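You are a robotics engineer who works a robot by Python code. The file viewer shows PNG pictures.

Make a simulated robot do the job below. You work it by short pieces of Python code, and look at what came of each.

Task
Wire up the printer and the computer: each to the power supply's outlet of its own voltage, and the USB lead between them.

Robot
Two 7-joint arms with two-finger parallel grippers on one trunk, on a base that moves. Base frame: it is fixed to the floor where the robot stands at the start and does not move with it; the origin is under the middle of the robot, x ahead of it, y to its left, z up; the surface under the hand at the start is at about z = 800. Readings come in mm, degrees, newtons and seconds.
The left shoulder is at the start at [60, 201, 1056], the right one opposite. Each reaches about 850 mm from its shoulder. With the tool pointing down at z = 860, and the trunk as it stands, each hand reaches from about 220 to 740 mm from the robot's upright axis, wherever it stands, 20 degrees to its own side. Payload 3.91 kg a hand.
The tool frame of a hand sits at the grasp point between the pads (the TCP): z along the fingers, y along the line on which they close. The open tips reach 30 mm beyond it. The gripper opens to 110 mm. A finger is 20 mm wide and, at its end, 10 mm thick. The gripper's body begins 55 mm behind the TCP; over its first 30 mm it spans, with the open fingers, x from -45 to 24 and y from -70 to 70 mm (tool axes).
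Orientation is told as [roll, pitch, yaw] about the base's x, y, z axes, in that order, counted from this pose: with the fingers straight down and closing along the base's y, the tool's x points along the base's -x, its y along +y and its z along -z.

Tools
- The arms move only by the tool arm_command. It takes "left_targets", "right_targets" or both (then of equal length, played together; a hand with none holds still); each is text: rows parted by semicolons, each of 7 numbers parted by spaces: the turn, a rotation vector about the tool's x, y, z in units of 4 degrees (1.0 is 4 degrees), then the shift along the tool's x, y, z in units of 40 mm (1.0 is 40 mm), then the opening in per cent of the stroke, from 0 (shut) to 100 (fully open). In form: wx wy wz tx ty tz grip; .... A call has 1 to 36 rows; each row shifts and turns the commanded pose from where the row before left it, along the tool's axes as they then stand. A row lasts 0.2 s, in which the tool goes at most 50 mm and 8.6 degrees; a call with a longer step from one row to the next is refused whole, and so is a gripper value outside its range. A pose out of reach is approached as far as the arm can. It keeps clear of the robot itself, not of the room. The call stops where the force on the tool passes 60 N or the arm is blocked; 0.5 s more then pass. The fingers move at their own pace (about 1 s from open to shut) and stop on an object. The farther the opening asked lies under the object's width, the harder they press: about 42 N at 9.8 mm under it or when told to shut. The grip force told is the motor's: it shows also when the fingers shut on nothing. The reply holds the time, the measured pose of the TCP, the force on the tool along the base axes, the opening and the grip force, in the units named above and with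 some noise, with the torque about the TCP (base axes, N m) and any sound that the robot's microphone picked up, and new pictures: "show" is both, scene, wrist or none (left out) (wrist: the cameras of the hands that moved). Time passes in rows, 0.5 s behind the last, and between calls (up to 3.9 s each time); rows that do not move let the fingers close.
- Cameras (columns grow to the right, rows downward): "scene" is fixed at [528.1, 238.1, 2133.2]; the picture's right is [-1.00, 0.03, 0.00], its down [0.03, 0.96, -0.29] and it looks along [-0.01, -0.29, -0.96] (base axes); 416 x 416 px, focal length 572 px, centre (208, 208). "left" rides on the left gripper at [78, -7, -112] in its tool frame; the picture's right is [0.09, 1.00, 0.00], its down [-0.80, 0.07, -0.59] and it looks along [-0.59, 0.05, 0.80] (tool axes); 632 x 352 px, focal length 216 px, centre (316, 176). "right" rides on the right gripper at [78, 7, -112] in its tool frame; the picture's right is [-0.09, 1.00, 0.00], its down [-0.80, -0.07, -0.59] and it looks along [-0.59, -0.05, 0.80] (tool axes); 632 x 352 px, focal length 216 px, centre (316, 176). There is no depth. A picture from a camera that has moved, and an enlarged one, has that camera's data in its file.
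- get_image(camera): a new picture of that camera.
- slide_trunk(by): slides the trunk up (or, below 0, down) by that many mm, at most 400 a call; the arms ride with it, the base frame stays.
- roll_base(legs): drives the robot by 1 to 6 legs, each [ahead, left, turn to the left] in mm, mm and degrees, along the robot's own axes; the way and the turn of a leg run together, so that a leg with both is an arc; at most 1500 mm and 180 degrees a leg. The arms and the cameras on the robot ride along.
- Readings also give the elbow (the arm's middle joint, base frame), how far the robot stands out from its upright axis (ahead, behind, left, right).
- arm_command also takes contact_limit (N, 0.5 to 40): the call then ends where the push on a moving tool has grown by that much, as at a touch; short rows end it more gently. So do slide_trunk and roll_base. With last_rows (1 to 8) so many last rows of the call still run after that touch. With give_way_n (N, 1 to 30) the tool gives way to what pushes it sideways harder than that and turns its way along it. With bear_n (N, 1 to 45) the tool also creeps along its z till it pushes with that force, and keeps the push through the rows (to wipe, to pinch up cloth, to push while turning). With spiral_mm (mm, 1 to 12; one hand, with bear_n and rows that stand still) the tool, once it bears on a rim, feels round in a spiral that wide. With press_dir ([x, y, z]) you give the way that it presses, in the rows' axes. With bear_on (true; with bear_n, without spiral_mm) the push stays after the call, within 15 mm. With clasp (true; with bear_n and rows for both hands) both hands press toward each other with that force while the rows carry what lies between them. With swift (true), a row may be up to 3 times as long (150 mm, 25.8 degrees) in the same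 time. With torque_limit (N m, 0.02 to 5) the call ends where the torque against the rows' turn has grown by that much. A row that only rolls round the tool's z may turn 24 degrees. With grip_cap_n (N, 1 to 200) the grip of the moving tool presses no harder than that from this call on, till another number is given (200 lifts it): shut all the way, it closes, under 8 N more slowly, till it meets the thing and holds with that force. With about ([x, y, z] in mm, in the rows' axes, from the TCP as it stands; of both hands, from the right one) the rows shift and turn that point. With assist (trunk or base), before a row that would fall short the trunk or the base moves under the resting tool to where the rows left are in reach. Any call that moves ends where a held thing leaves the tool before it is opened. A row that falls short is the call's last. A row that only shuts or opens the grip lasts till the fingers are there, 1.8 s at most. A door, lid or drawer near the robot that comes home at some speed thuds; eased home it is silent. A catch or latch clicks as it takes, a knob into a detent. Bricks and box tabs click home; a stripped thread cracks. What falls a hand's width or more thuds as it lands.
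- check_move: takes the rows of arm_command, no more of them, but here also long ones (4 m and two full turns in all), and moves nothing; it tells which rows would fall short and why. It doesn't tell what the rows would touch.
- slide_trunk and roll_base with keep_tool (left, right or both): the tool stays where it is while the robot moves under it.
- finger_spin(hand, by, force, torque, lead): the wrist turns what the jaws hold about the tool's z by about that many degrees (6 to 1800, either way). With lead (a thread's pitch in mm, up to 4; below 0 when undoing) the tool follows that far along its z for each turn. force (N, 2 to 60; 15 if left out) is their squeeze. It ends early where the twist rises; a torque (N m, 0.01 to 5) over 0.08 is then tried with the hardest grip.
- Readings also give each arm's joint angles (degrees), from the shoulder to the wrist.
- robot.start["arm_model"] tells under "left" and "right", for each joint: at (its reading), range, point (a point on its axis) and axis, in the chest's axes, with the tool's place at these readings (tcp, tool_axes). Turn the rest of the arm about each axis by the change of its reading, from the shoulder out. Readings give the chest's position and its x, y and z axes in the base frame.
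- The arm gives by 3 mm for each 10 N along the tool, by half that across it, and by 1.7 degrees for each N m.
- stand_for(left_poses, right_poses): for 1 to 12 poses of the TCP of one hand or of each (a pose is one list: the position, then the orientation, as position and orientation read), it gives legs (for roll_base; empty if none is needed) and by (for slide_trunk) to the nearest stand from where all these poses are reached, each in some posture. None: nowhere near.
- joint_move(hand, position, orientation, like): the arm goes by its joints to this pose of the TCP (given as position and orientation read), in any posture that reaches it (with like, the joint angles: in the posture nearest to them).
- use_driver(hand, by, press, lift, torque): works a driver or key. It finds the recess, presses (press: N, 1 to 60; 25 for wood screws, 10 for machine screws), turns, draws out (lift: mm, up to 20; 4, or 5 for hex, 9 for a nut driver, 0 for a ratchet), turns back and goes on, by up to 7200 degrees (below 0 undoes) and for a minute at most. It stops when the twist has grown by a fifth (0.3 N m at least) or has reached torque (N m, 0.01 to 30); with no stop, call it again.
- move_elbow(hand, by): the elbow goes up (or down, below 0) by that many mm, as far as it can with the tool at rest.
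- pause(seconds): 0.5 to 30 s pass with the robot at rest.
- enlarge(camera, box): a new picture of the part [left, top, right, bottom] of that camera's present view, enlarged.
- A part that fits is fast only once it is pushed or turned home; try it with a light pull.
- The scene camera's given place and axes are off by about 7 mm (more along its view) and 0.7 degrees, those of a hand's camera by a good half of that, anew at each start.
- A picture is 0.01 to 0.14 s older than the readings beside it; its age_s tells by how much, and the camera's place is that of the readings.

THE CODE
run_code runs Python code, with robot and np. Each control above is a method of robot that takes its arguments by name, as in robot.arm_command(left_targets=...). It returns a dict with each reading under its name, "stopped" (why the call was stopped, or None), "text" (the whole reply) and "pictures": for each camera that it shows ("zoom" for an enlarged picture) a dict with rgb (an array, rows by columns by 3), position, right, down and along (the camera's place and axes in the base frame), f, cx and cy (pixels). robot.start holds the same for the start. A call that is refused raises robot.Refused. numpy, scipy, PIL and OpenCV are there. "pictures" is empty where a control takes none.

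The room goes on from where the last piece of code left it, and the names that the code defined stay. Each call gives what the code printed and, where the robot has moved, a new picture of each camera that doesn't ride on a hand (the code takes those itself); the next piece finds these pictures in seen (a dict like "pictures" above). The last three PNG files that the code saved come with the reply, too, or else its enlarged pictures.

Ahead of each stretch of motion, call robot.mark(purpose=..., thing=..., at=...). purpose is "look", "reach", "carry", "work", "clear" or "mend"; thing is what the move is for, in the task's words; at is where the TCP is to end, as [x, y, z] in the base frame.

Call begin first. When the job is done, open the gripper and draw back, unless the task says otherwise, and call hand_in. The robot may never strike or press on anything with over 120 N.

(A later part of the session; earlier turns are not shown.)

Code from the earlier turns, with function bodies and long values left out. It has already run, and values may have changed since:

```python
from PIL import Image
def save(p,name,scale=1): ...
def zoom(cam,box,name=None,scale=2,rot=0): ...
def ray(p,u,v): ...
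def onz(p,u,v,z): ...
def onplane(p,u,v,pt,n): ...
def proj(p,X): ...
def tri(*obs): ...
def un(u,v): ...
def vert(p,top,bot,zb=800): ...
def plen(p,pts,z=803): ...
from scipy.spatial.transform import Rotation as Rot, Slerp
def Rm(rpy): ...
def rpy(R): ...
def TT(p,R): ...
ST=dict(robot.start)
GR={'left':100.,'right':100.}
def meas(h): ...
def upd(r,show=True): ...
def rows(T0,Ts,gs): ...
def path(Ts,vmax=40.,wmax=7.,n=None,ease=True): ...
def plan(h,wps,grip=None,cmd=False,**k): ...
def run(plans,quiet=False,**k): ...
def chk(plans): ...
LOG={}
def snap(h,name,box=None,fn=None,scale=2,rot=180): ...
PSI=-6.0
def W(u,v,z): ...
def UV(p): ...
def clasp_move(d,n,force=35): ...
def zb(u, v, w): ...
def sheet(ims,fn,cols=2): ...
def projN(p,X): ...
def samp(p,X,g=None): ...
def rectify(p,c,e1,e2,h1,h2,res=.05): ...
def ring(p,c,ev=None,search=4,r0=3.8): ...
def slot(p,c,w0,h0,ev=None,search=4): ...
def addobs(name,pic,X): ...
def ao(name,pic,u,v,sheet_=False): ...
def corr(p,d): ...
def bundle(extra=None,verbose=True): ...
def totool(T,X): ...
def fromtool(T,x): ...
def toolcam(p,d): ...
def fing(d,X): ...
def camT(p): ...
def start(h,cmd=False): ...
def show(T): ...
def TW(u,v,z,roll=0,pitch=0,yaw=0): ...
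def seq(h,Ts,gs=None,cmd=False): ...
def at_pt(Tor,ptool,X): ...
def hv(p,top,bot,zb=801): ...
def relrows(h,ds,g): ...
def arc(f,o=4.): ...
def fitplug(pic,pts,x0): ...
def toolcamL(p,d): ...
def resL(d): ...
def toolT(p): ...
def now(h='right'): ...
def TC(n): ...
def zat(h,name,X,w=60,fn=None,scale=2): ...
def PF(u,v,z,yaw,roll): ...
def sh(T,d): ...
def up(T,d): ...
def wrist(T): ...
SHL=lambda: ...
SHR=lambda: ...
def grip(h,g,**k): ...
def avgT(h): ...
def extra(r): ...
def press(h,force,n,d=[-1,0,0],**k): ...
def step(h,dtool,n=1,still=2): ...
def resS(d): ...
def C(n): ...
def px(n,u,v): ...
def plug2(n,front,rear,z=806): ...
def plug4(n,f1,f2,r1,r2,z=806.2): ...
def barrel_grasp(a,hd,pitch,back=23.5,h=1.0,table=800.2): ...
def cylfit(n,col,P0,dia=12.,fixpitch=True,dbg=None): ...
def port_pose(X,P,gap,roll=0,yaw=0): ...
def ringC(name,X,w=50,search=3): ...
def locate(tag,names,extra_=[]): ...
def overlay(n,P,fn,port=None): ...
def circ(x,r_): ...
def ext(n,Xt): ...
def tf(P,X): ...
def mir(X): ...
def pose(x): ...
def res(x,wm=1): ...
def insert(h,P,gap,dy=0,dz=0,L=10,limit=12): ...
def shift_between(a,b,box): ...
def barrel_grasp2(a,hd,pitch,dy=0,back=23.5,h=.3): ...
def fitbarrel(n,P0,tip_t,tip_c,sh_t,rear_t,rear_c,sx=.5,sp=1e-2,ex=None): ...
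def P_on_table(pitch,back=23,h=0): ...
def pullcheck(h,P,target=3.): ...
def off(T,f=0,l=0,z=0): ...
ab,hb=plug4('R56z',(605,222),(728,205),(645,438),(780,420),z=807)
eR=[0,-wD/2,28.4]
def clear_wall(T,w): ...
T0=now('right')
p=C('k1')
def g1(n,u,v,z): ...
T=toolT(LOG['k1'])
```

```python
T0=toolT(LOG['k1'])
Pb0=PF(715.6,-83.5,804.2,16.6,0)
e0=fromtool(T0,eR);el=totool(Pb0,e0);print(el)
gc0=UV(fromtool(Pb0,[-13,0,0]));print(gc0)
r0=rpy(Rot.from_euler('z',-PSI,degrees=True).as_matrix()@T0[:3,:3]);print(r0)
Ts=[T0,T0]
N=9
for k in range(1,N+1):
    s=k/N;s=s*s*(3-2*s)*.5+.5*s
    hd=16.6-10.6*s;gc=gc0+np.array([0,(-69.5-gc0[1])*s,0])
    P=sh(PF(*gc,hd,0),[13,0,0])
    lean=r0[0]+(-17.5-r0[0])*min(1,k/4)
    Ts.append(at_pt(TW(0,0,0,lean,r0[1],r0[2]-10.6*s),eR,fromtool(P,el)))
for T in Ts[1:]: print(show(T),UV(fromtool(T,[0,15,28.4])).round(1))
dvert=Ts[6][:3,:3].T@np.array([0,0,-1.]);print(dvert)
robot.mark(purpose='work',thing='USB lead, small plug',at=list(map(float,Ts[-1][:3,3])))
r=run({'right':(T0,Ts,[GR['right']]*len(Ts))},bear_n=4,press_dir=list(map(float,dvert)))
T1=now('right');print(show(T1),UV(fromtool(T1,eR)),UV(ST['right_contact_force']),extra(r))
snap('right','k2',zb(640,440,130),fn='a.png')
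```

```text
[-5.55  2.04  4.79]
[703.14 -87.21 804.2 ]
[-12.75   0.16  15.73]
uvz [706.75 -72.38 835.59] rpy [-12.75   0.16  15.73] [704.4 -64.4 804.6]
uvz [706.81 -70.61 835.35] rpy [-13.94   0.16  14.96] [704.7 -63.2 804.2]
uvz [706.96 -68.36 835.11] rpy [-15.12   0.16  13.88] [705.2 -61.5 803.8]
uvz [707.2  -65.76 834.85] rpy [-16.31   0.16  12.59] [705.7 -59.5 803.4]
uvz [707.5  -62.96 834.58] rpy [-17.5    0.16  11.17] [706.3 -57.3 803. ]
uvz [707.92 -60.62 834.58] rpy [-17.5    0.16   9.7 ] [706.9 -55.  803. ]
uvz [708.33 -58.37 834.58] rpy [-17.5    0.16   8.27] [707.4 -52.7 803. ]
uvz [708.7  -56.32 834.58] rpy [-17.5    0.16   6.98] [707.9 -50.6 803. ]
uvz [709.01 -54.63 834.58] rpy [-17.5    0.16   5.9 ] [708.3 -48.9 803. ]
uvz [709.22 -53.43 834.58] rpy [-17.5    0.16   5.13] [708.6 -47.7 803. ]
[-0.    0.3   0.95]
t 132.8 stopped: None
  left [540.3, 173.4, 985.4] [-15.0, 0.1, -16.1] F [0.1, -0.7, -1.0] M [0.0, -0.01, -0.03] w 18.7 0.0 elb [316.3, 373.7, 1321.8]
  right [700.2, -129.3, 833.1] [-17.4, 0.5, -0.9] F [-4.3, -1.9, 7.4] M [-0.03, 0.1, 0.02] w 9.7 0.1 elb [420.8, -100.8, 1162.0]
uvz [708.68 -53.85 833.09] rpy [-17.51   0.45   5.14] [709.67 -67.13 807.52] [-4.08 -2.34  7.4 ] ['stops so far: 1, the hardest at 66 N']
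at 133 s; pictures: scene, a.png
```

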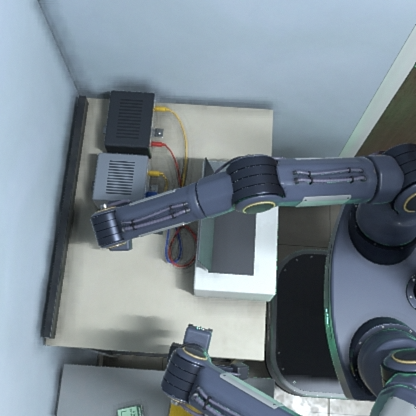

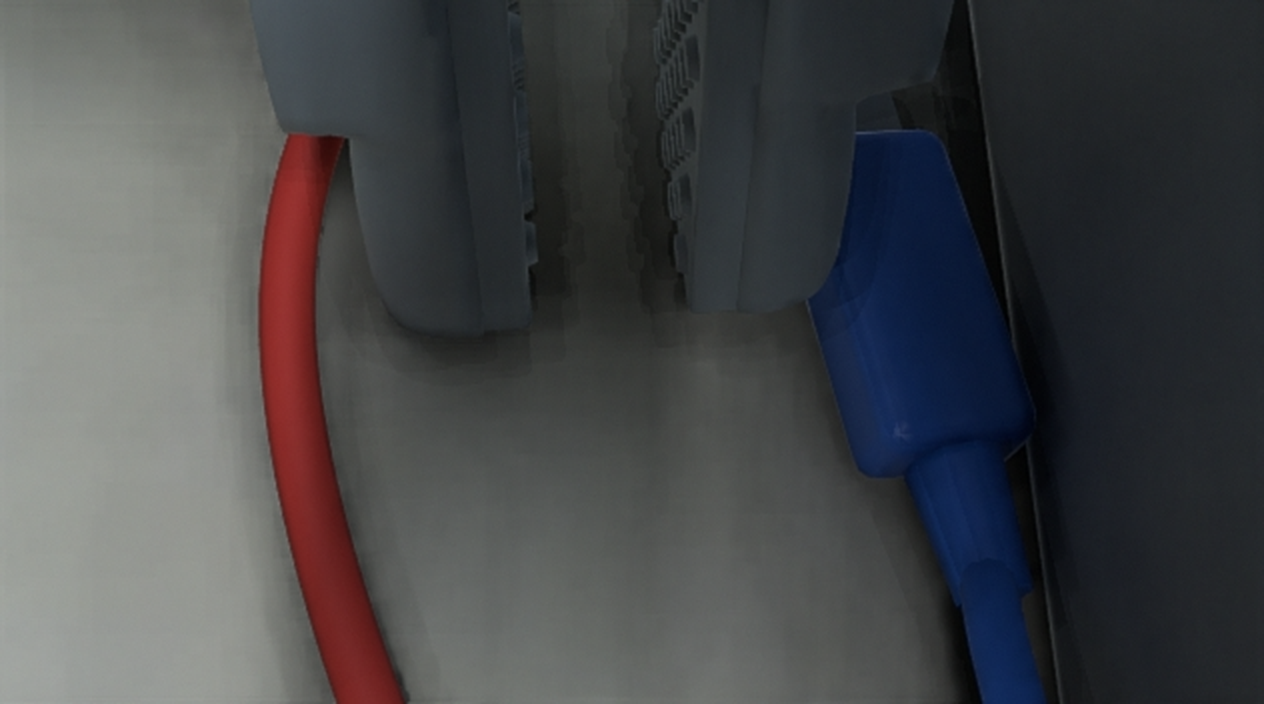

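```python
p=C('k2')
print('red', [g1('k2',*a,802.2) for a in [(315,140),(288,300),(310,500),(370,700)]])
print('wall',[g1('k2',*a,800.2) for a in [(975,50),(1010,330),(1058,690)]])
for z in (806,807.5): print('plug top corners',[g1('k2',*a,z) for a in [(932,132),(900,440),(1032,420)]])
print('plug bottom', g1('k2',865,472,801))
print('relief',g1('k2',955,460,804.2),g1('k2',993,595,804.2))
T=toolT(LOG['k2'])
for q in ([9.7,-5.1,28.4],[9.7,5.1,28.4],[9.7,15,28.4],[9.7,-15,28.4]):
    X=fromtool(T,q);x,y=proj(p,X);print(q,UV(X).round(1),(1264-2*x).round(),(704-2*y).round())
snap('right','k2w',fn='a.png')
snap('right','k2z',zb(715,440,105),fn='b.png')
im=LOG['k2z']['rgb'].astype(float);im=np.clip((im/255)**.6*300,0,255).astype(np.uint8);Image.fromarray(im).resize((1264,704),Image.LANCZOS).rotate(180).save('b.png')
```

```text
red [array([713. , -41.9, 802.2]), array([699.8, -41. , 802.2]), array([685.5, -43.8, 802.2]), array([672.9, -48.7, 802.2])]
wall [array([733.5, -98.9, 800.2]), array([706.7, -98.6, 800.2]), array([678.6, -98.6, 800.2])]
plug top corners [array([720.2, -90.7, 806. ]), array([693.3, -85.3, 806. ]), array([696.3, -96.2, 806. ])]
plug top corners [array([719.2, -90. , 807.5]), array([692.6, -84.6, 807.5]), array([695.5, -95.3, 807.5])]
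plug bottom [692.9 -84.7 801. ]
relief [693.2 -90.4 804.2] [683.4 -92.2 804.2]
[9.7, -5.1, 28.4] [700.  -68.1 807.6] 678.0 314.0
[9.7, 5.1, 28.4] [699.1 -58.4 804.6] 535.0 326.0
[9.7, 15, 28.4] [698.3 -49.  801.6] 396.0 338.0
[9.7, -15, 28.4] [700.9 -77.5 810.6] 815.0 302.0
at 133 s; pictures: a.png, b.png
```

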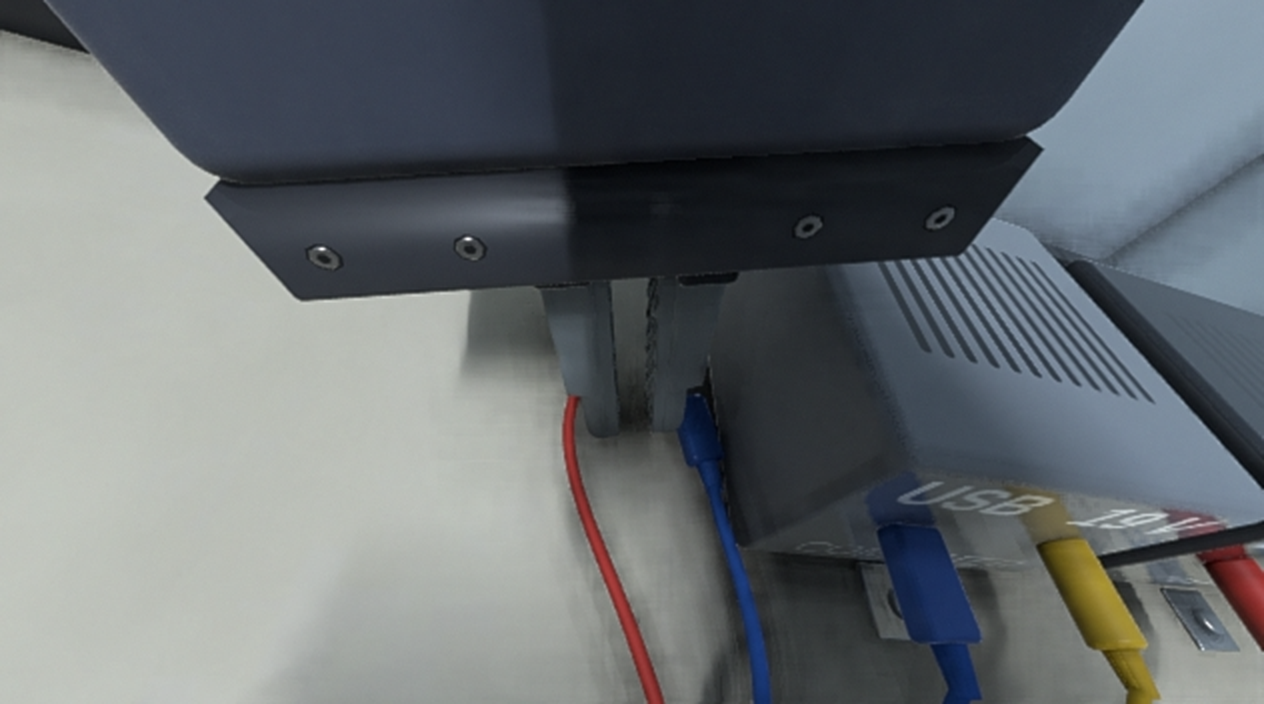

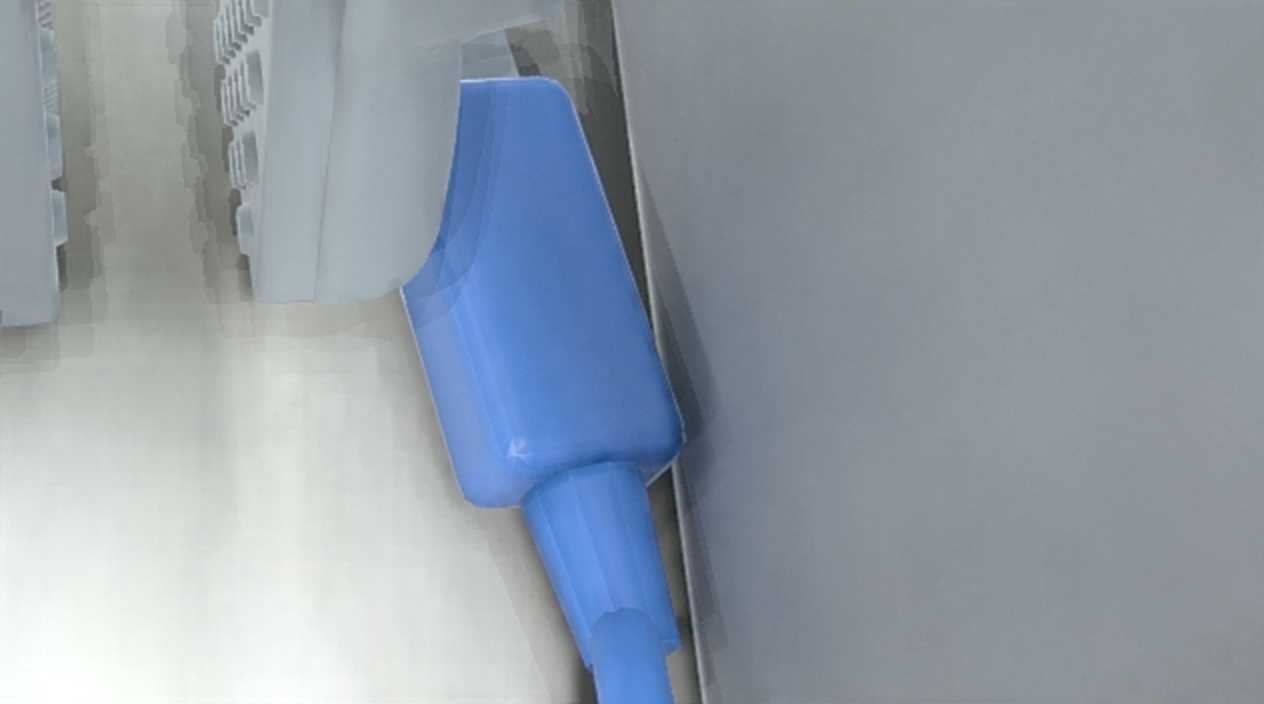

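```python
print('blue k2w',[g1('k2w',*a,802.2) for a in [(722,510),(738,560),(752,610),(760,655),(763,700)]])
print('blue k0',[g1('k0',*a,802.2) for a in [(650,520),(645,580),(637,640),(620,700)]])
print('red k2w',[g1('k2w',*a,802.2) for a in [(580,495),(610,580),(637,650),(655,700)]])
print('corner',g1('k2w',740,545,800.2))
print('usbA',[g1('k2w',*a,844) for a in [(880,530),(935,527),(922,642),(980,640)]])
print(list(LOG.keys())[-25:])
```

```text
blue k2w [array([678. , -95.1, 802.2]), array([662.7, -98.6, 802.2]), array([ 649.1, -100.9,  802.2]), array([ 638.1, -101.4,  802.2]), array([ 628.1, -100.3,  802.2])]
blue k0 [array([674.7, -91.6, 802.2]), array([657. , -92.9, 802.2]), array([641.7, -93.2, 802.2]), array([628.1, -91.1, 802.2])]
red k2w [array([678.2, -46.5, 802.2]), array([655. , -56.9, 802.2]), array([638.7, -64.8, 802.2]), array([628.3, -69.5, 802.2])]
corner [ 667.8 -101.2  800.2]
usbA [array([ 662.4, -116.3,  844. ]), array([ 664.6, -134.9,  844. ]), array([ 638.8, -117.5,  844. ]), array([ 639.5, -134.5,  844. ])]
['R46y', 'S46', 'R47', 'R48', 'R49', 'R50', 'R51', 'R52', 'S52', 'R53', 'R53y', 'S53', 'R53pc19', 'R53ps12', 'R54y', 'R55y', 'R56', 'R56z', 'R57', 'k0', 'k0s', 'k1', 'k2', 'k2w', 'k2z']
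at 133 s; pictures: none, as the robot has not moved
```

```python
for n in ['R55y','R56','R57','k0','k2w']:
    print(n,UV(C(n)['position']).round(1),LOG[n]['rgb'].shape,round(LOG[n]['f']))
ims=[Image.fromarray(LOG[n]['rgb']).resize((1264,704),Image.LANCZOS).rotate(180) for n in ['R56']]
ims[0].save('a.png')
snap('right','k2c',zb(720,600,180),fn='b.png')
```

```text
R55y [ 536.4 -202.9  945.2] (352, 632, 3) 1227
R56 [592.3 -82.9 992.4] (352, 632, 3) 216
R57 [626.6 -63.9 943.1] (352, 632, 3) 1138
k0 [626.6 -63.9 943.1] (352, 632, 3) 216
k2w [631.5 -23.2 935. ] (352, 632, 3) 216
at 133 s; pictures: a.png, b.png
```

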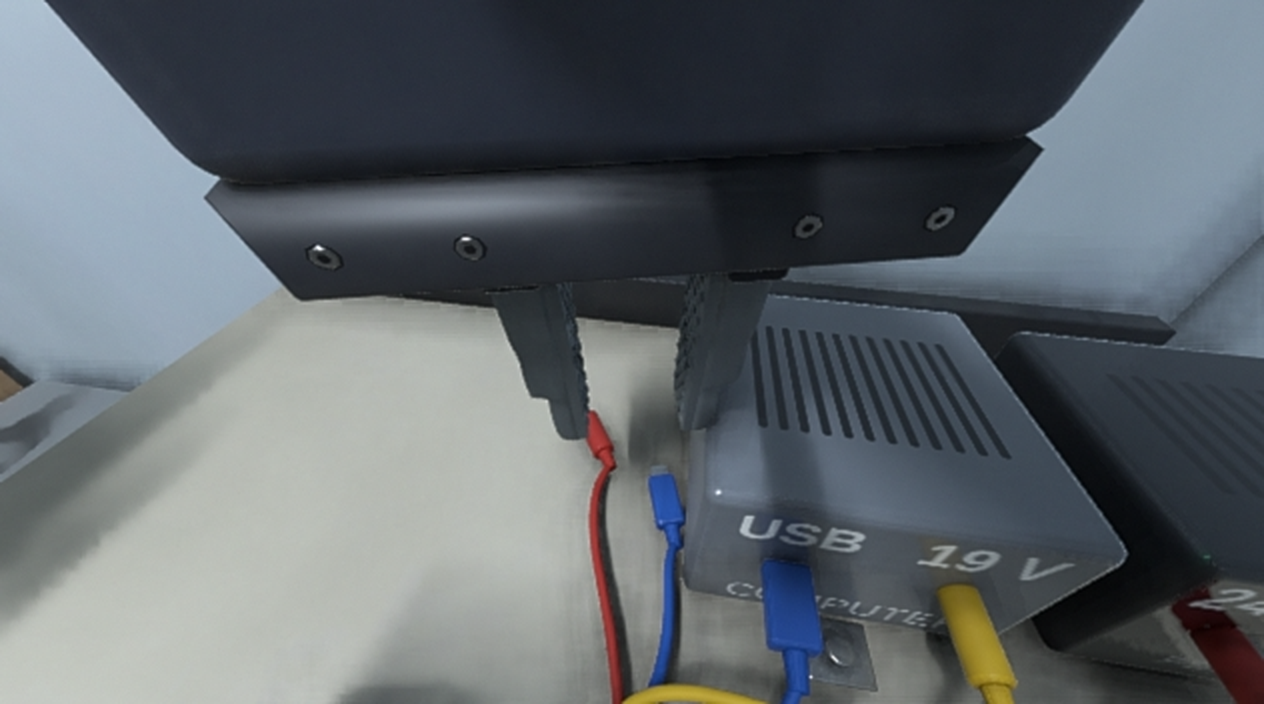

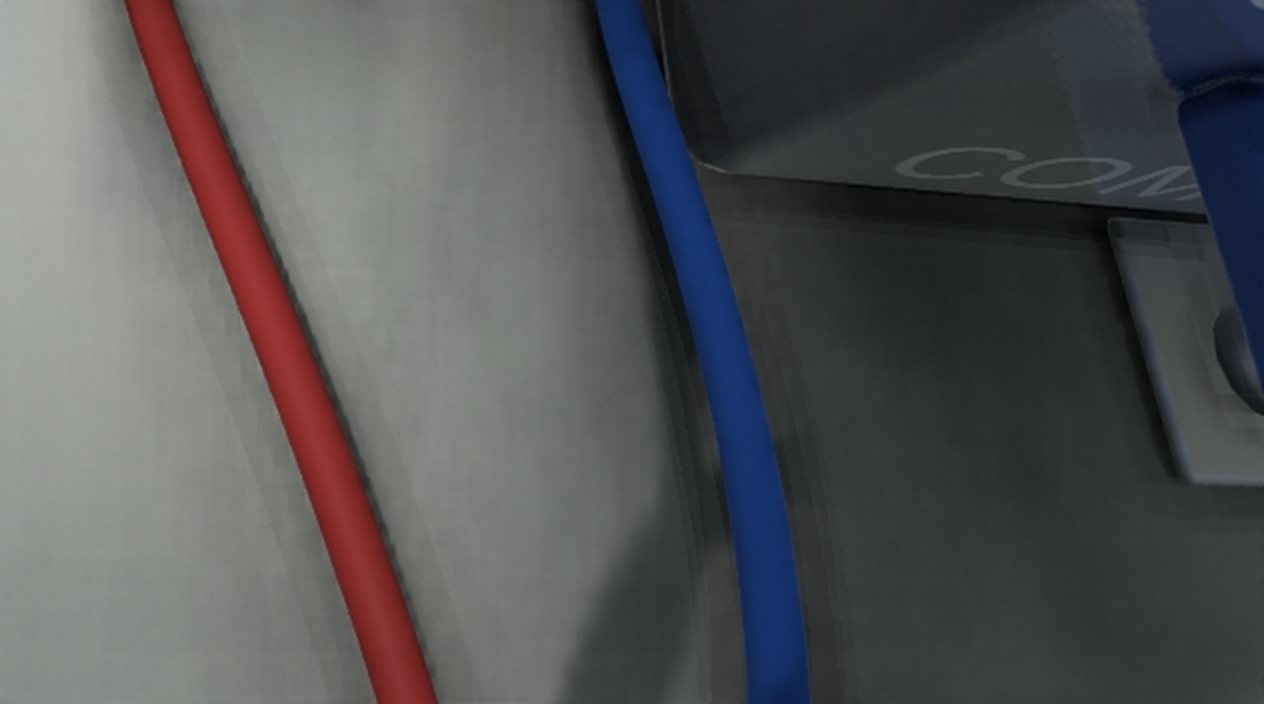

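```python
tr={'R56':[(672,545),(671,590),(669,625),(665,655),(657,683)],
    'k0':[(652,500),(650,520),(645,580),(637,640),(620,700)],
    'k2w':[(716,490),(722,510),(738,560),(752,610),(760,655),(763,700)]}
for z in (803,808,814,820):
    print(z)
    for n,pts in tr.items():
        q=np.array([g1(n,*a,z) for a in pts])[::-1]
        print('  ',n,np.interp([635,645,655,665,675],q[:,0],q[:,1]).round(1),q[0])
print('yellow',[g1('R56',*a,825) for a in [(625,700),(680,692),(760,702)]])
print('red R56',[g1('R56',*a,802.2) for a in [(597,500),(600,580),(610,640),(617,695)]])
```

```text
803
   R56 [-91.  -92.9 -93.4 -93.2 -92.7] [633.3 -90.6 803. ]
   k0 [-92.  -93.  -92.8 -92.2 -91.5] [628.1 -91.  803. ]
   k2w [-100.6 -100.6  -99.4  -97.5  -95.3] [628.1 -99.8 803. ]
808
   R56 [-91.1 -92.7 -93.  -92.8 -92.3] [632.2 -90.4 808. ]
   k0 [-91.1 -91.9 -91.7 -91.  -90.4] [628. -90. 808.]
   k2w [-97.7 -97.7 -96.4 -94.5 -92.2] [628.3 -96.9 808. ]
814
   R56 [-91.1 -92.5 -92.6 -92.4 -91.9] [630.9 -90.1 814. ]
   k0 [-89.9 -90.7 -90.5 -89.7 -89.1] [627.9 -88.8 814. ]
   k2w [-94.1 -94.1 -92.7 -90.7 -88.5] [628.4 -93.4 814. ]
820
   R56 [-91.2 -92.3 -92.3 -91.9 -91.4] [629.6 -89.9 820. ]
   k0 [-88.8 -89.4 -89.2 -88.4 -87.8] [627.9 -87.7 820. ]
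   k2w [-90.6 -90.6 -89.1 -87.  -84.8] [628.6 -89.9 820. ]
yellow [array([622.9, -80.4, 825. ]), array([627.3, -97. , 825. ]), array([ 628.5, -121.5,  825. ])]
red R56 [array([700.3, -54.9, 802.2]), array([664.7, -63.6, 802.2]), array([644. , -71.6, 802.2]), array([628. , -77. , 802.2])]
at 133 s; pictures: none, as the robot has not moved
```

```python
tip=[0,0,28.4]
Tg=at_pt(TW(0,0,0,-8,0,0),tip,W(648,-93.5,821))
w1=at_pt(TW(0,0,0,-15,0,4),tip,W(697,-64,816))
w2=at_pt(TW(0,0,0,-11,0,1),tip,W(655,-68,821))
w3=at_pt(TW(0,0,0,-9,0,0),tip,W(648,-78,821))
pl=plan('right',[w1,w2,w3,Tg],grip=11.5,vmax=14)
for T in pl[1]:
    q=[UV(fromtool(T,p_)).round(0) for p_ in ([-9.7,-16,28.4],[-13,-23,0],[-13,-27,-20])];print(show(T),q)
chk({'right':pl})
```

```text
uvz [705.96 -54.57 836.17] rpy [-16.85   0.31   4.87] [array([718., -77., 814.]), array([721., -75., 843.]), array([721., -73., 863.])]
uvz [699.86 -56.02 841.82] rpy [-15.55   0.06   4.29] [array([711., -78., 819.]), array([714., -77., 848.]), array([714., -76., 868.])]
uvz [687.98 -57.93 845.37] rpy [-14.03  -0.03   3.36] [array([699., -80., 822.]), array([702., -79., 851.]), array([702., -78., 871.])]
uvz [675.59 -59.48 847.24] rpy [-13.04  -0.04   2.55] [array([686., -81., 823.]), array([690., -81., 852.]), array([690., -81., 873.])]
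uvz [663.13 -61.13 848.44] rpy [-12.03  -0.02   1.7 ] [array([673., -82., 824.]), array([677., -83., 853.]), array([677., -83., 874.])]
uvz [651.6  -65.16 848.96] rpy [-10.28   0.     0.56] [array([662., -86., 824.]), array([665., -88., 853.]), array([665., -88., 873.])]
uvz [647.73 -76.94 849.08] rpy [-8.68  0.   -0.  ] [array([657., -97., 823.]), array([ 661., -100.,  853.]), array([ 661., -101.,  873.])]
uvz [647.68 -85.39 849.12] rpy [-8.11  0.   -0.  ] [array([ 657., -105.,  823.]), array([ 661., -108.,  852.]), array([ 661., -109.,  873.])]
uvz [648.   -89.55 849.12] rpy [-8.  0.  0.] [array([ 658., -109.,  823.]), array([ 661., -112.,  852.]), array([ 661., -114.,  873.])]
every row is in reach
at 133 s; pictures: scene
```

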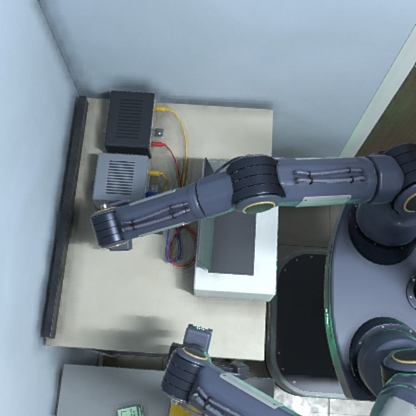

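```python
Tg=at_pt(TW(0,0,0,-8,-3,0),tip,W(647,-93.5,821))
w2=at_pt(TW(0,0,0,-11,-2,1),tip,W(652,-68,821))
w3=at_pt(TW(0,0,0,-9,-3,0),tip,W(646.5,-78,821))
robot.mark(purpose='mend',thing='USB lead',at=list(map(float,Tg[:3,3])))
r=run({'right':plan('right',[w1,w2,w3,Tg],grip=11.5,vmax=14)})
print(show(now('right')))
snap('right','k3',fn='a.png');snap('right','k3z',zb(640,430,170),fn='b.png')
```

```text
t 135.6 stopped: None
  left [539.0, 174.1, 984.4] [-15.0, 0.2, -16.0] F [-0.2, 0.1, 0.1] M [-0.01, 0.0, -0.01] w 18.7 0.1 elb [316.3, 373.7, 1321.8]
  right [633.3, -158.0, 846.3] [-7.9, -3.3, -6.0] F [0.0, 0.9, -0.3] M [0.03, -0.03, 0.02] w 12.5 0.1 elb [381.3, -148.4, 1248.2]
uvz [645.86 -88.74 845.61] rpy [-7.99 -3.29  0.14]
at 136 s; pictures: scene, a.png, b.png
```

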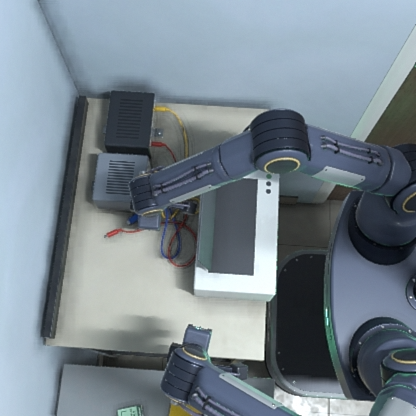

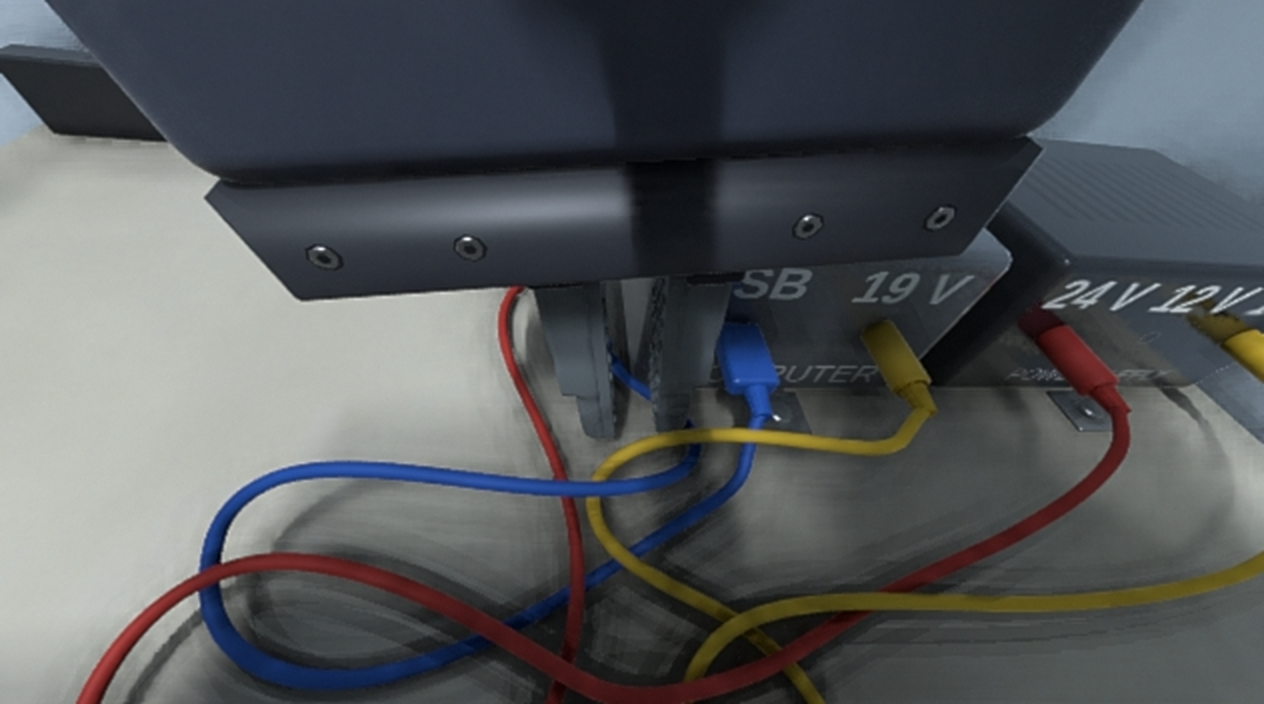

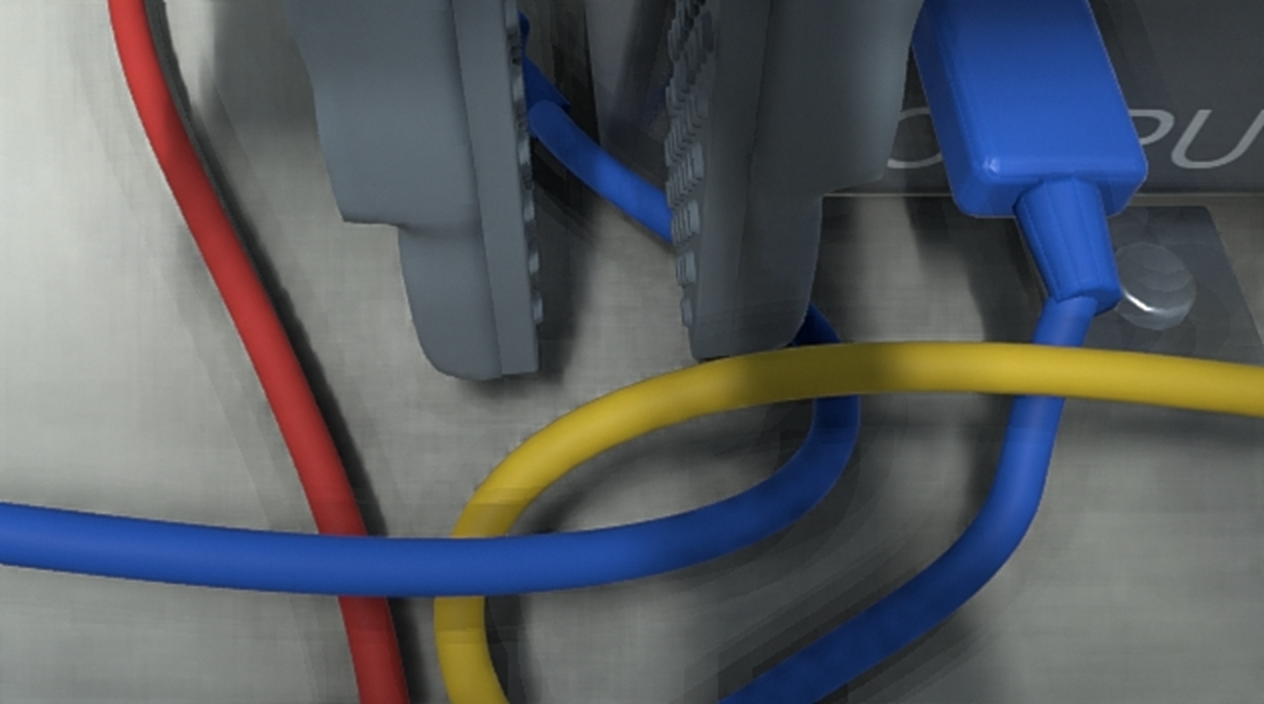

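```python
snap('scene','k3s',[95,180,165,250],fn='a.png',scale=2)
print('relief end',g1('k3z',545,105,805), g1('k3z',545,105,810))
print('cable',[g1('k3z',*a,815) for a in [(600,165),(665,215),(815,320),(838,420),(800,490),(600,560),(300,560),(0,535)]])
print('corner',g1('k3z',605,165,800.2))
```

```text
relief end [678.  -90.4 805. ] [674.  -89.7 810. ]
cable [array([662.1, -94.1, 815. ]), array([ 655.8, -100.1,  815. ]), array([ 643.3, -113.6,  815. ]), array([ 632.5, -113.8,  815. ]), array([ 625.7, -108.9,  815. ]), array([619.9, -90.1, 815. ]), array([621. , -64.6, 815. ]), array([624.2, -40. , 815. ])]
corner [673.  -97.5 800.2]
at 136 s; pictures: a.png
```

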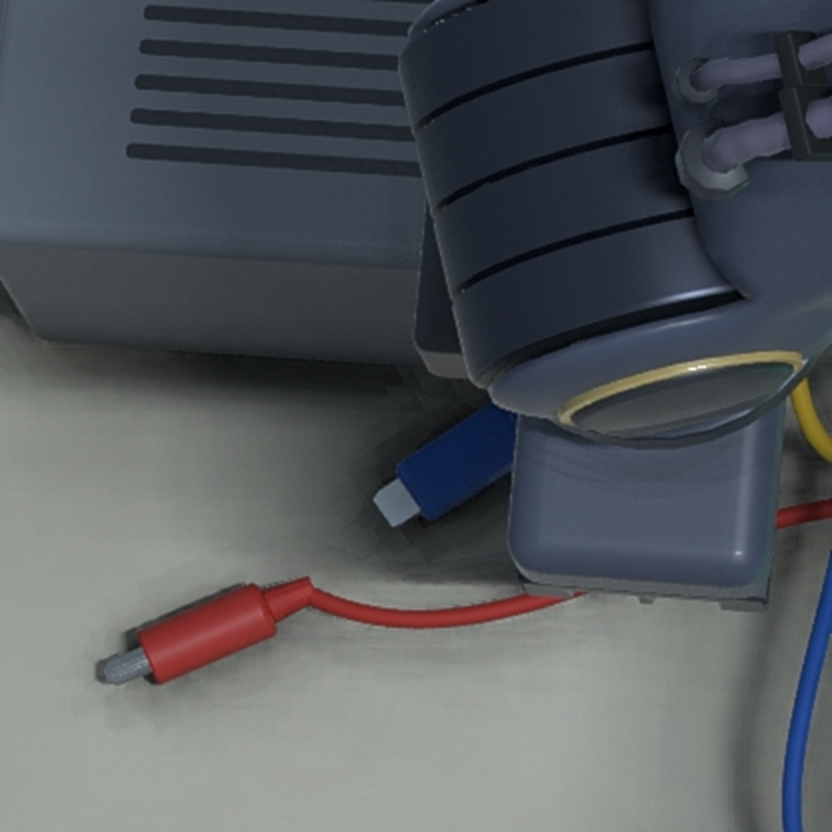

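```python
print('b1 scene',plug2('k3s',(410,492),(510,425),z=807))
print('r1 scene',plug2('k3s',(150,657),(268,610),z=806.2))
snap('scene','k3t',[145,195,215,275],fn='a.png',scale=2)
Tg=at_pt(TW(0,0,0,0,0,-90),tip,W(617,-55,850))
Tg2=at_pt(TW(0,0,0,0,0,-90),tip,W(617,-55,815))
Tg3=at_pt(TW(0,0,0,0,0,-105),tip,W(650,100,815))
T0=now('right')
chk({'right':(T0,[up(T0,[0,0,40]),Tg,Tg2,Tg3],[20]*4)})
print(ST['right_joints'] if 'right_joints' in ST else [k for k in ST])
print([(j['range']) for j in robot.start['arm_model']['right']['joints']] if 'joints' in robot.start['arm_model']['right'] else robot.start['arm_model']['right'].keys())
```

```text
b1 scene (array([702.14, -69.49, 807.  ]), 39.3, 24.4)
r1 scene (array([750.99, -31.89, 806.2 ]), 26.5, 25.3)
every row is in reach
['stopped', 'text', 'clock', 'left_position', 'left_orientation', 'left_contact_force', 'left_wrist_torque', 'left_gripper_width', 'left_grasp_force', 'left_joint angles', 'left_elbow', 'right_position', 'right_orientation', 'right_contact_force', 'right_wrist_torque', 'right_gripper_width', 'right_grasp_force', 'right_joint angles', 'right_elbow', 'trunk travel left (down, up)', 'robot x, y, heading', 'stands out', 'chest position', 'chest axes', 'pictures', 'arm_model', "left joints allow a turn about the tool's z of", "right joints allow a turn about the tool's z of", 'left_mean force', 'right_mean force', 'stopped in row 9 (right hand)', 'heard', 'stopped in row 7 (right hand)', 'stopped in row 2 (right hand)', 'stops so far', 'stopped in row 10 (right hand)', 'stopped in row 5 (right hand)']
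dict_keys(['at', 'range', 'point', 'axis', 'slides', 'tcp', 'tool_axes'])
at 136 s; pictures: scene, a.png
```

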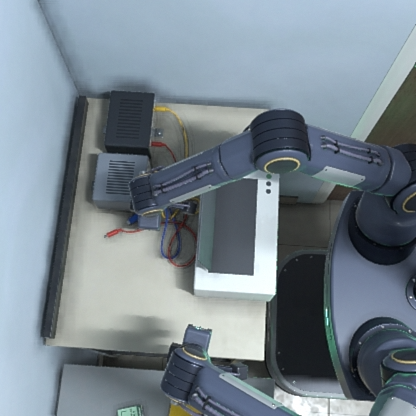

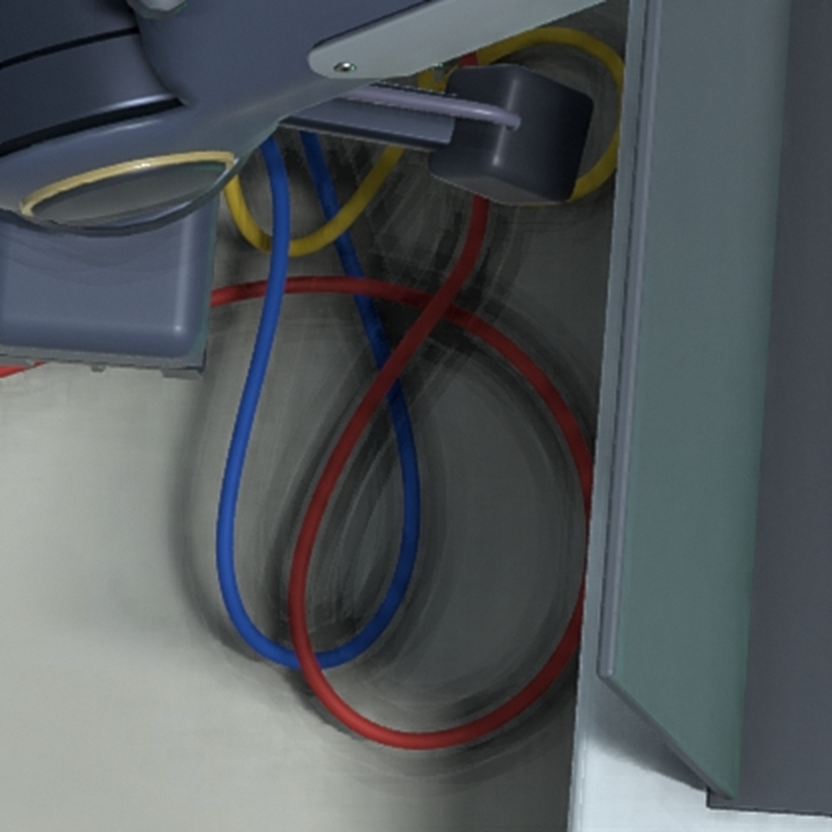

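```python
def tricurve(nA,ptsA,nB,ptsB):
    pA,pB=C(nA),C(nB);B=np.array(ptsB,float);t=np.linspace(0,len(B)-1,300)
    Bs=np.c_[np.interp(t,np.arange(len(B)),B[:,0]),np.interp(t,np.arange(len(B)),B[:,1])];out=[]
    for a in ptsA:
        c=[tri((pA,*px(nA,*a)),(pB,*px(nB,*b))) for b in Bs]
        c=[(e[0],X) for X,e in c if 795<X[2]<880]
        if not c: out.append(None);continue
        e,X=min(c,key=lambda q:q[0]);out.append(UV(X));print(a,UV(X).round(1),round(e,2))
    return out
blueH=[(690,462),(660,480),(620,488),(560,488),(500,484),(420,474),(340,468),(280,478),(235,505),(212,550),(208,600),(230,648),(280,675),(340,683),(410,670),(470,645),(560,598),(620,563),(700,513)]
tricurve('k3t',[(272,160),(281,220),(272,300),(255,380),(236,450),(225,520),(230,600),(262,648),(320,660),(385,620),(411,520),(402,420),(375,330),(335,220)],'k3',blueH)
print('red top')
redH=[(880,600),(770,665),(700,690),(620,692),(560,668),(490,630),(400,585),(290,562),(215,575),(150,615),(90,695)]
_=tricurve('k3t',[(478,220),(440,305),(385,385),(330,470),(298,570),(305,660),(350,722)],'k3',redH)
print('yellow')
_=tricurve('k3t',[(232,190),(255,237),(300,247),(345,220),(385,170)],'k3',[(760,436),(680,438),(620,460),(596,495),(600,530),(630,562),(690,595),(740,620)])
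```

```text
(272, 160) [613.8 -95.  833.7] 0.06
(281, 220) [610.2 -79.6 838.3] 0.13
(272, 300) [610.3 -59.7 841.6] 0.01
(255, 380) [612.4 -40.3 843.7] 0.04
(236, 450) [615.3 -24.2 842.4] 0.06
(225, 520) [616.7  -8.6 839.6] 0.01
(230, 600) [614.7   7.8 832. ] 0.06
(262, 648) [607.3  16.5 823.1] 0.05
(320, 660) [594.6  16.6 814.6] 0.07
(385, 620) [581.5   3.8 802.8] 0.04
(411, 520) [577.  -18.6 808.6] 0.02
(402, 420) [576.8 -25.6 873.8] 0.03
(375, 330) [588.7 -62.5 810.6] 0.02
(335, 220) [595.1 -69.8 875.3] 0.1
red top
(478, 220) [568.1 -93.7 798.8] 0.6
(440, 305) [574.4 -70.5 806.7] 0.03
(385, 385) [585.1 -48.6 814.5] 0.04
(330, 470) [595.7 -26.9 817.7] 0.14
(298, 570) [600.7  -1.8 824. ] 0.03
(305, 660) [597.6  18.  820.3] 0.04
(350, 722) [586.7  30.3 814.6] 0.03
yellow
(232, 190) [622.6 -88.  831.2] 0.07
(255, 237) [617.2 -79.8 822.1] 0.06
(300, 247) [607.  -79.2 817.6] 0.03
(345, 220) [594.6 -76.2 853.8] 0.22
(385, 170) [588.  -95.2 830.7] 0.03
at 136 s; pictures: none, as the robot has not moved
```

```python
T0=now('right')
w1=at_pt(TW(0,0,0,-6,-2,-3),tip,W(645,-90,850))
w2=at_pt(TW(0,0,0,-2,0,-45),tip,W(630,-78,862))
Tg=at_pt(TW(0,0,0,0,0,-90),tip,W(611,-68,857))
pl=plan('right',[w1,w2,Tg],grip=[12,18,23],vmax=20)
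print(len(pl[1]));c=chk({'right':pl})
if 'every row' in c['text']:
    robot.mark(purpose='reach',thing='USB lead',at=list(map(float,Tg[:3,3])))
    r=run({'right':pl})
    print(show(now('right')))
    snap('right','k4',fn='a.png');snap('right','k4z',zb(640,450,170),fn='b.png')
```

```text
17
every row is in reach
t 139.5 stopped: None
  left [539.0, 174.2, 984.3] [-15.0, 0.2, -16.0] F [-0.6, -0.5, 0.4] M [-0.01, 0.01, -0.01] w 18.7 0.2 elb [316.3, 373.7, 1321.8]
  right [600.9, -132.4, 885.6] [-0.1, 0.0, -96.0] F [0.2, 0.2, -0.2] M [0.0, -0.03, 0.0] w 24.6 0.0 elb [352.6, -111.6, 1284.9]
uvz [610.25 -68.1  883.89] rpy [ -0.21   0.1  -89.92]
at 139 s; pictures: scene, a.png, b.png
```

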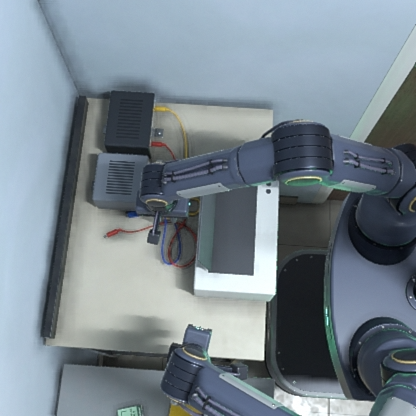

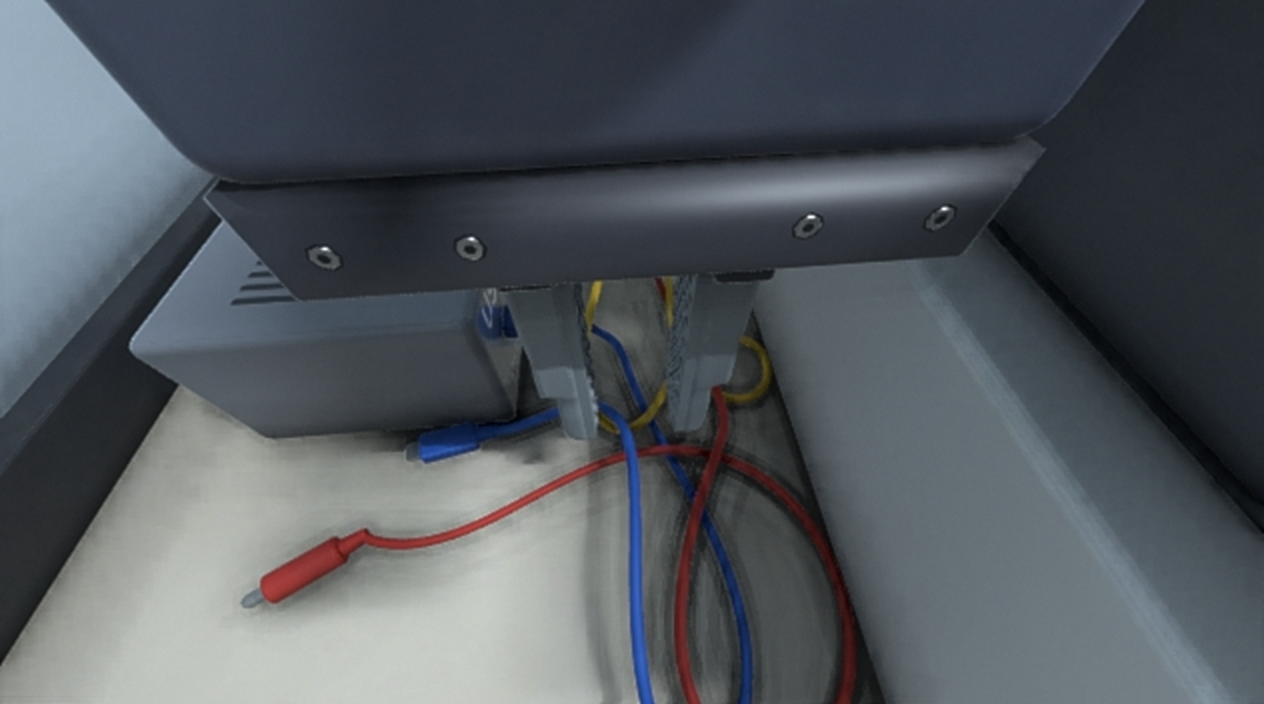

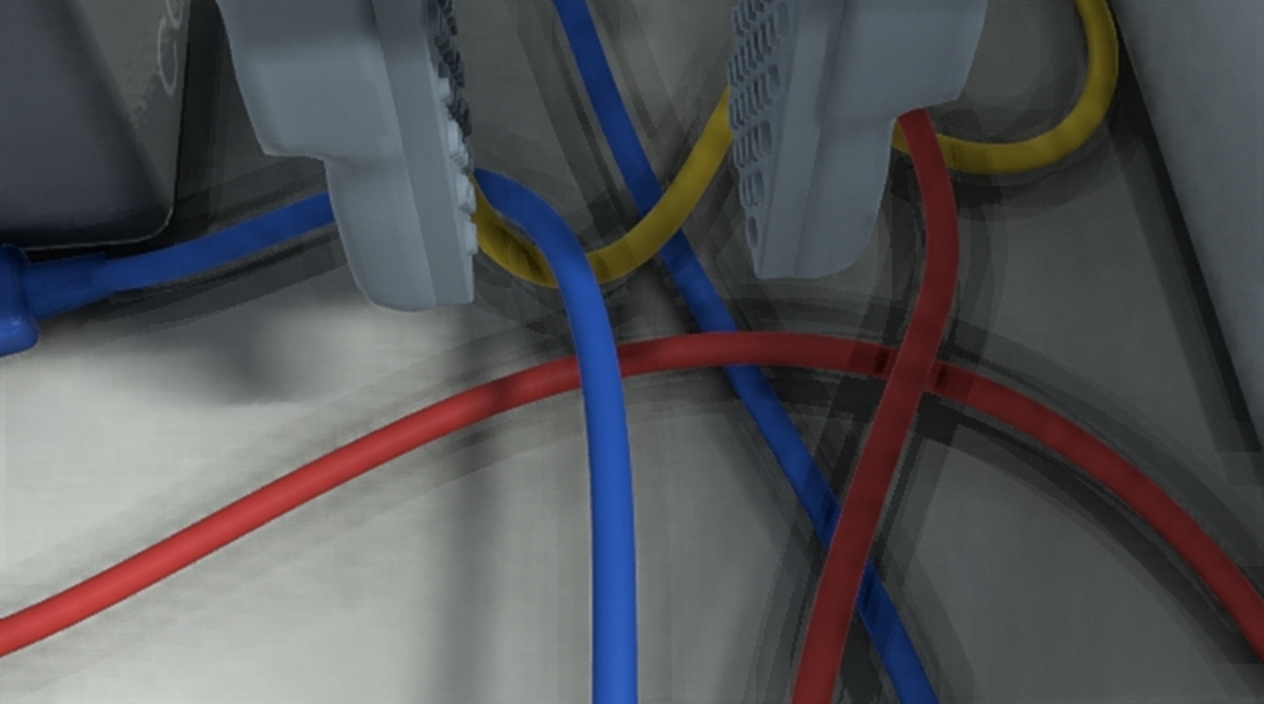

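```python
def blue_edges(n,row,c0,half=40):
    im=LOG[n]['rgb'].astype(float)[::-1,::-1];y=int(row/2);s=(im[y-1:y+2,:,2]-im[y-1:y+2,:,0]).mean(0)
    x0=int(c0/2);seg=s[x0-half//2:x0+half//2];bg=np.median(np.r_[seg[:3],seg[-3:]]);th=bg+(seg.max()-bg)*.4
    xs=np.arange(x0-half//2,x0+half//2);f=np.interp(np.linspace(xs[0],xs[-1],1000),xs,seg);q=np.linspace(xs[0],xs[-1],1000)[f>th]
    return (q.min()+.5)*2,(q.max()+.5)*2
def depth_w(n,row,c0,d,slope=0):
    a,b=blue_edges(n,row,c0);p=C(n);w=(b-a)/2*np.cos(np.arctan(slope));o,dd=ray(p,*un((a+b)/2,row));dd=dd/np.linalg.norm(dd)
    return w,UV(o+dd*(d*p['f']/w)/(dd@p['along']))
for row,c0,sl in [(660,902,.45),(440,785,.6),(80,598,.37)]:
    w,X=depth_w('k4z',row,c0,3.6,sl);print('b2',round(w,1),X.round(1))
for row,c0,sl in [(680,615,0),(560,612,0.03),(440,605,.07),(320,590,.2)]:
    w,X=depth_w('k4z',row,c0,3.6,sl);print('b1',round(w,1),X.round(1))
snap('scene','k4t',[145,195,215,275],fn='a.png',scale=2)
```

```text
b2 17.3 [582.5 -32.8 816.2]
b2 15.8 [590.6 -57.8 814.1]
b2 15.2 [608.4 -96.3 832.8]
b1 22.3 [613.  -24.8 854.2]
b1 21.2 [612.2 -34.5 853.3]
b1 20.0 [611.6 -45.7 851.3]
b1 19.6 [612.5 -55.9 854.9]
at 139 s; pictures: a.png
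```

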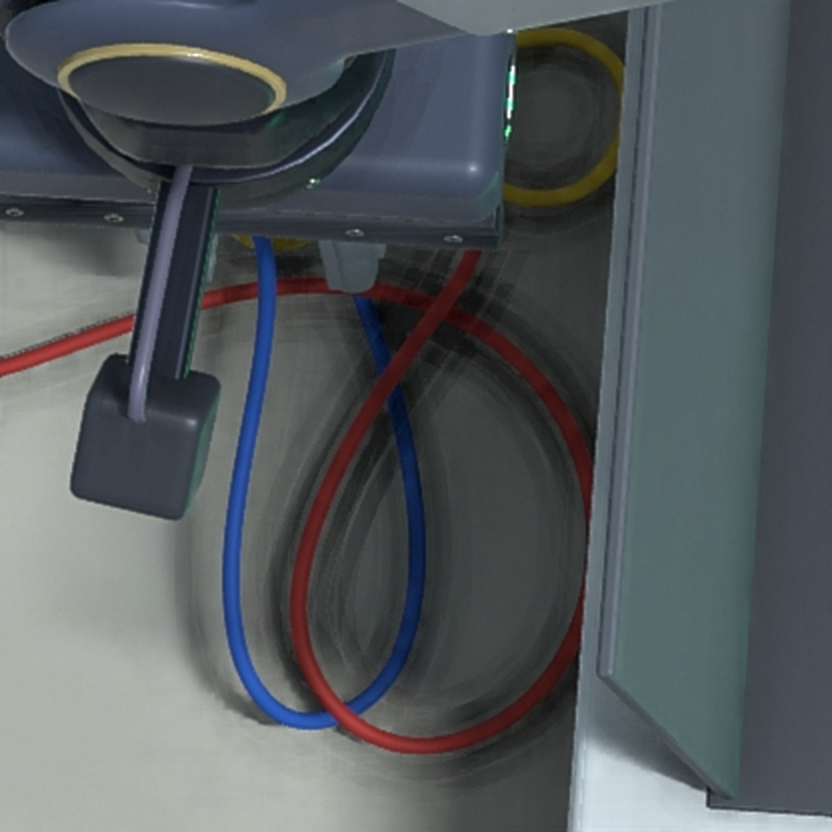

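```python
Tg=at_pt(TW(0,0,0,0,0,-90),tip,W(612.5,-63,829))
robot.mark(purpose='reach',thing='USB lead',at=list(map(float,Tg[:3,3])))
r=run({'right':plan('right',[Tg],grip=17,vmax=12)},quiet=True)
grip('right',0)
snap('right','k5',fn='a.png')
if ST['right_gripper_width']>0.8:
    T1=at_pt(TW(0,0,0,0,0,-88),tip,W(610,25,826))
    robot.mark(purpose='work',thing='USB lead',at=list(map(float,T1[:3,3])))
    r=run({'right':plan('right',[T1],grip=0,vmax=7)},contact_limit=3.5)
    print(show(now('right')),extra(r))
    snap('right','k6',fn='b.png');snap('scene','k6t',[115,185,205,275],fn='c.png',scale=2)
```

```text
right w 2.7 gf 42.0 F [-1.4, -0.3, 0.2] None
t 145.8 stopped: None
  left [539.1, 174.3, 984.3] [-15.0, 0.2, -16.0] F [-0.4, 0.7, 0.4] M [0.03, -0.02, 0.0] w 18.7 0.0 elb [316.3, 373.7, 1321.8]
  right [610.4, -39.6, 854.9] [-0.1, 0.1, -94.0] F [0.0, -0.3, 0.6] M [-0.04, -0.01, -0.02] w 2.7 42.0 elb [363.7, -56.6, 1254.2]
uvz [610.43  26.58 852.69] rpy [ -0.11   0.16 -88.08] ['stops so far: 1, the hardest at 66 N']
at 146 s; pictures: scene, a.png, b.png, c.png
```

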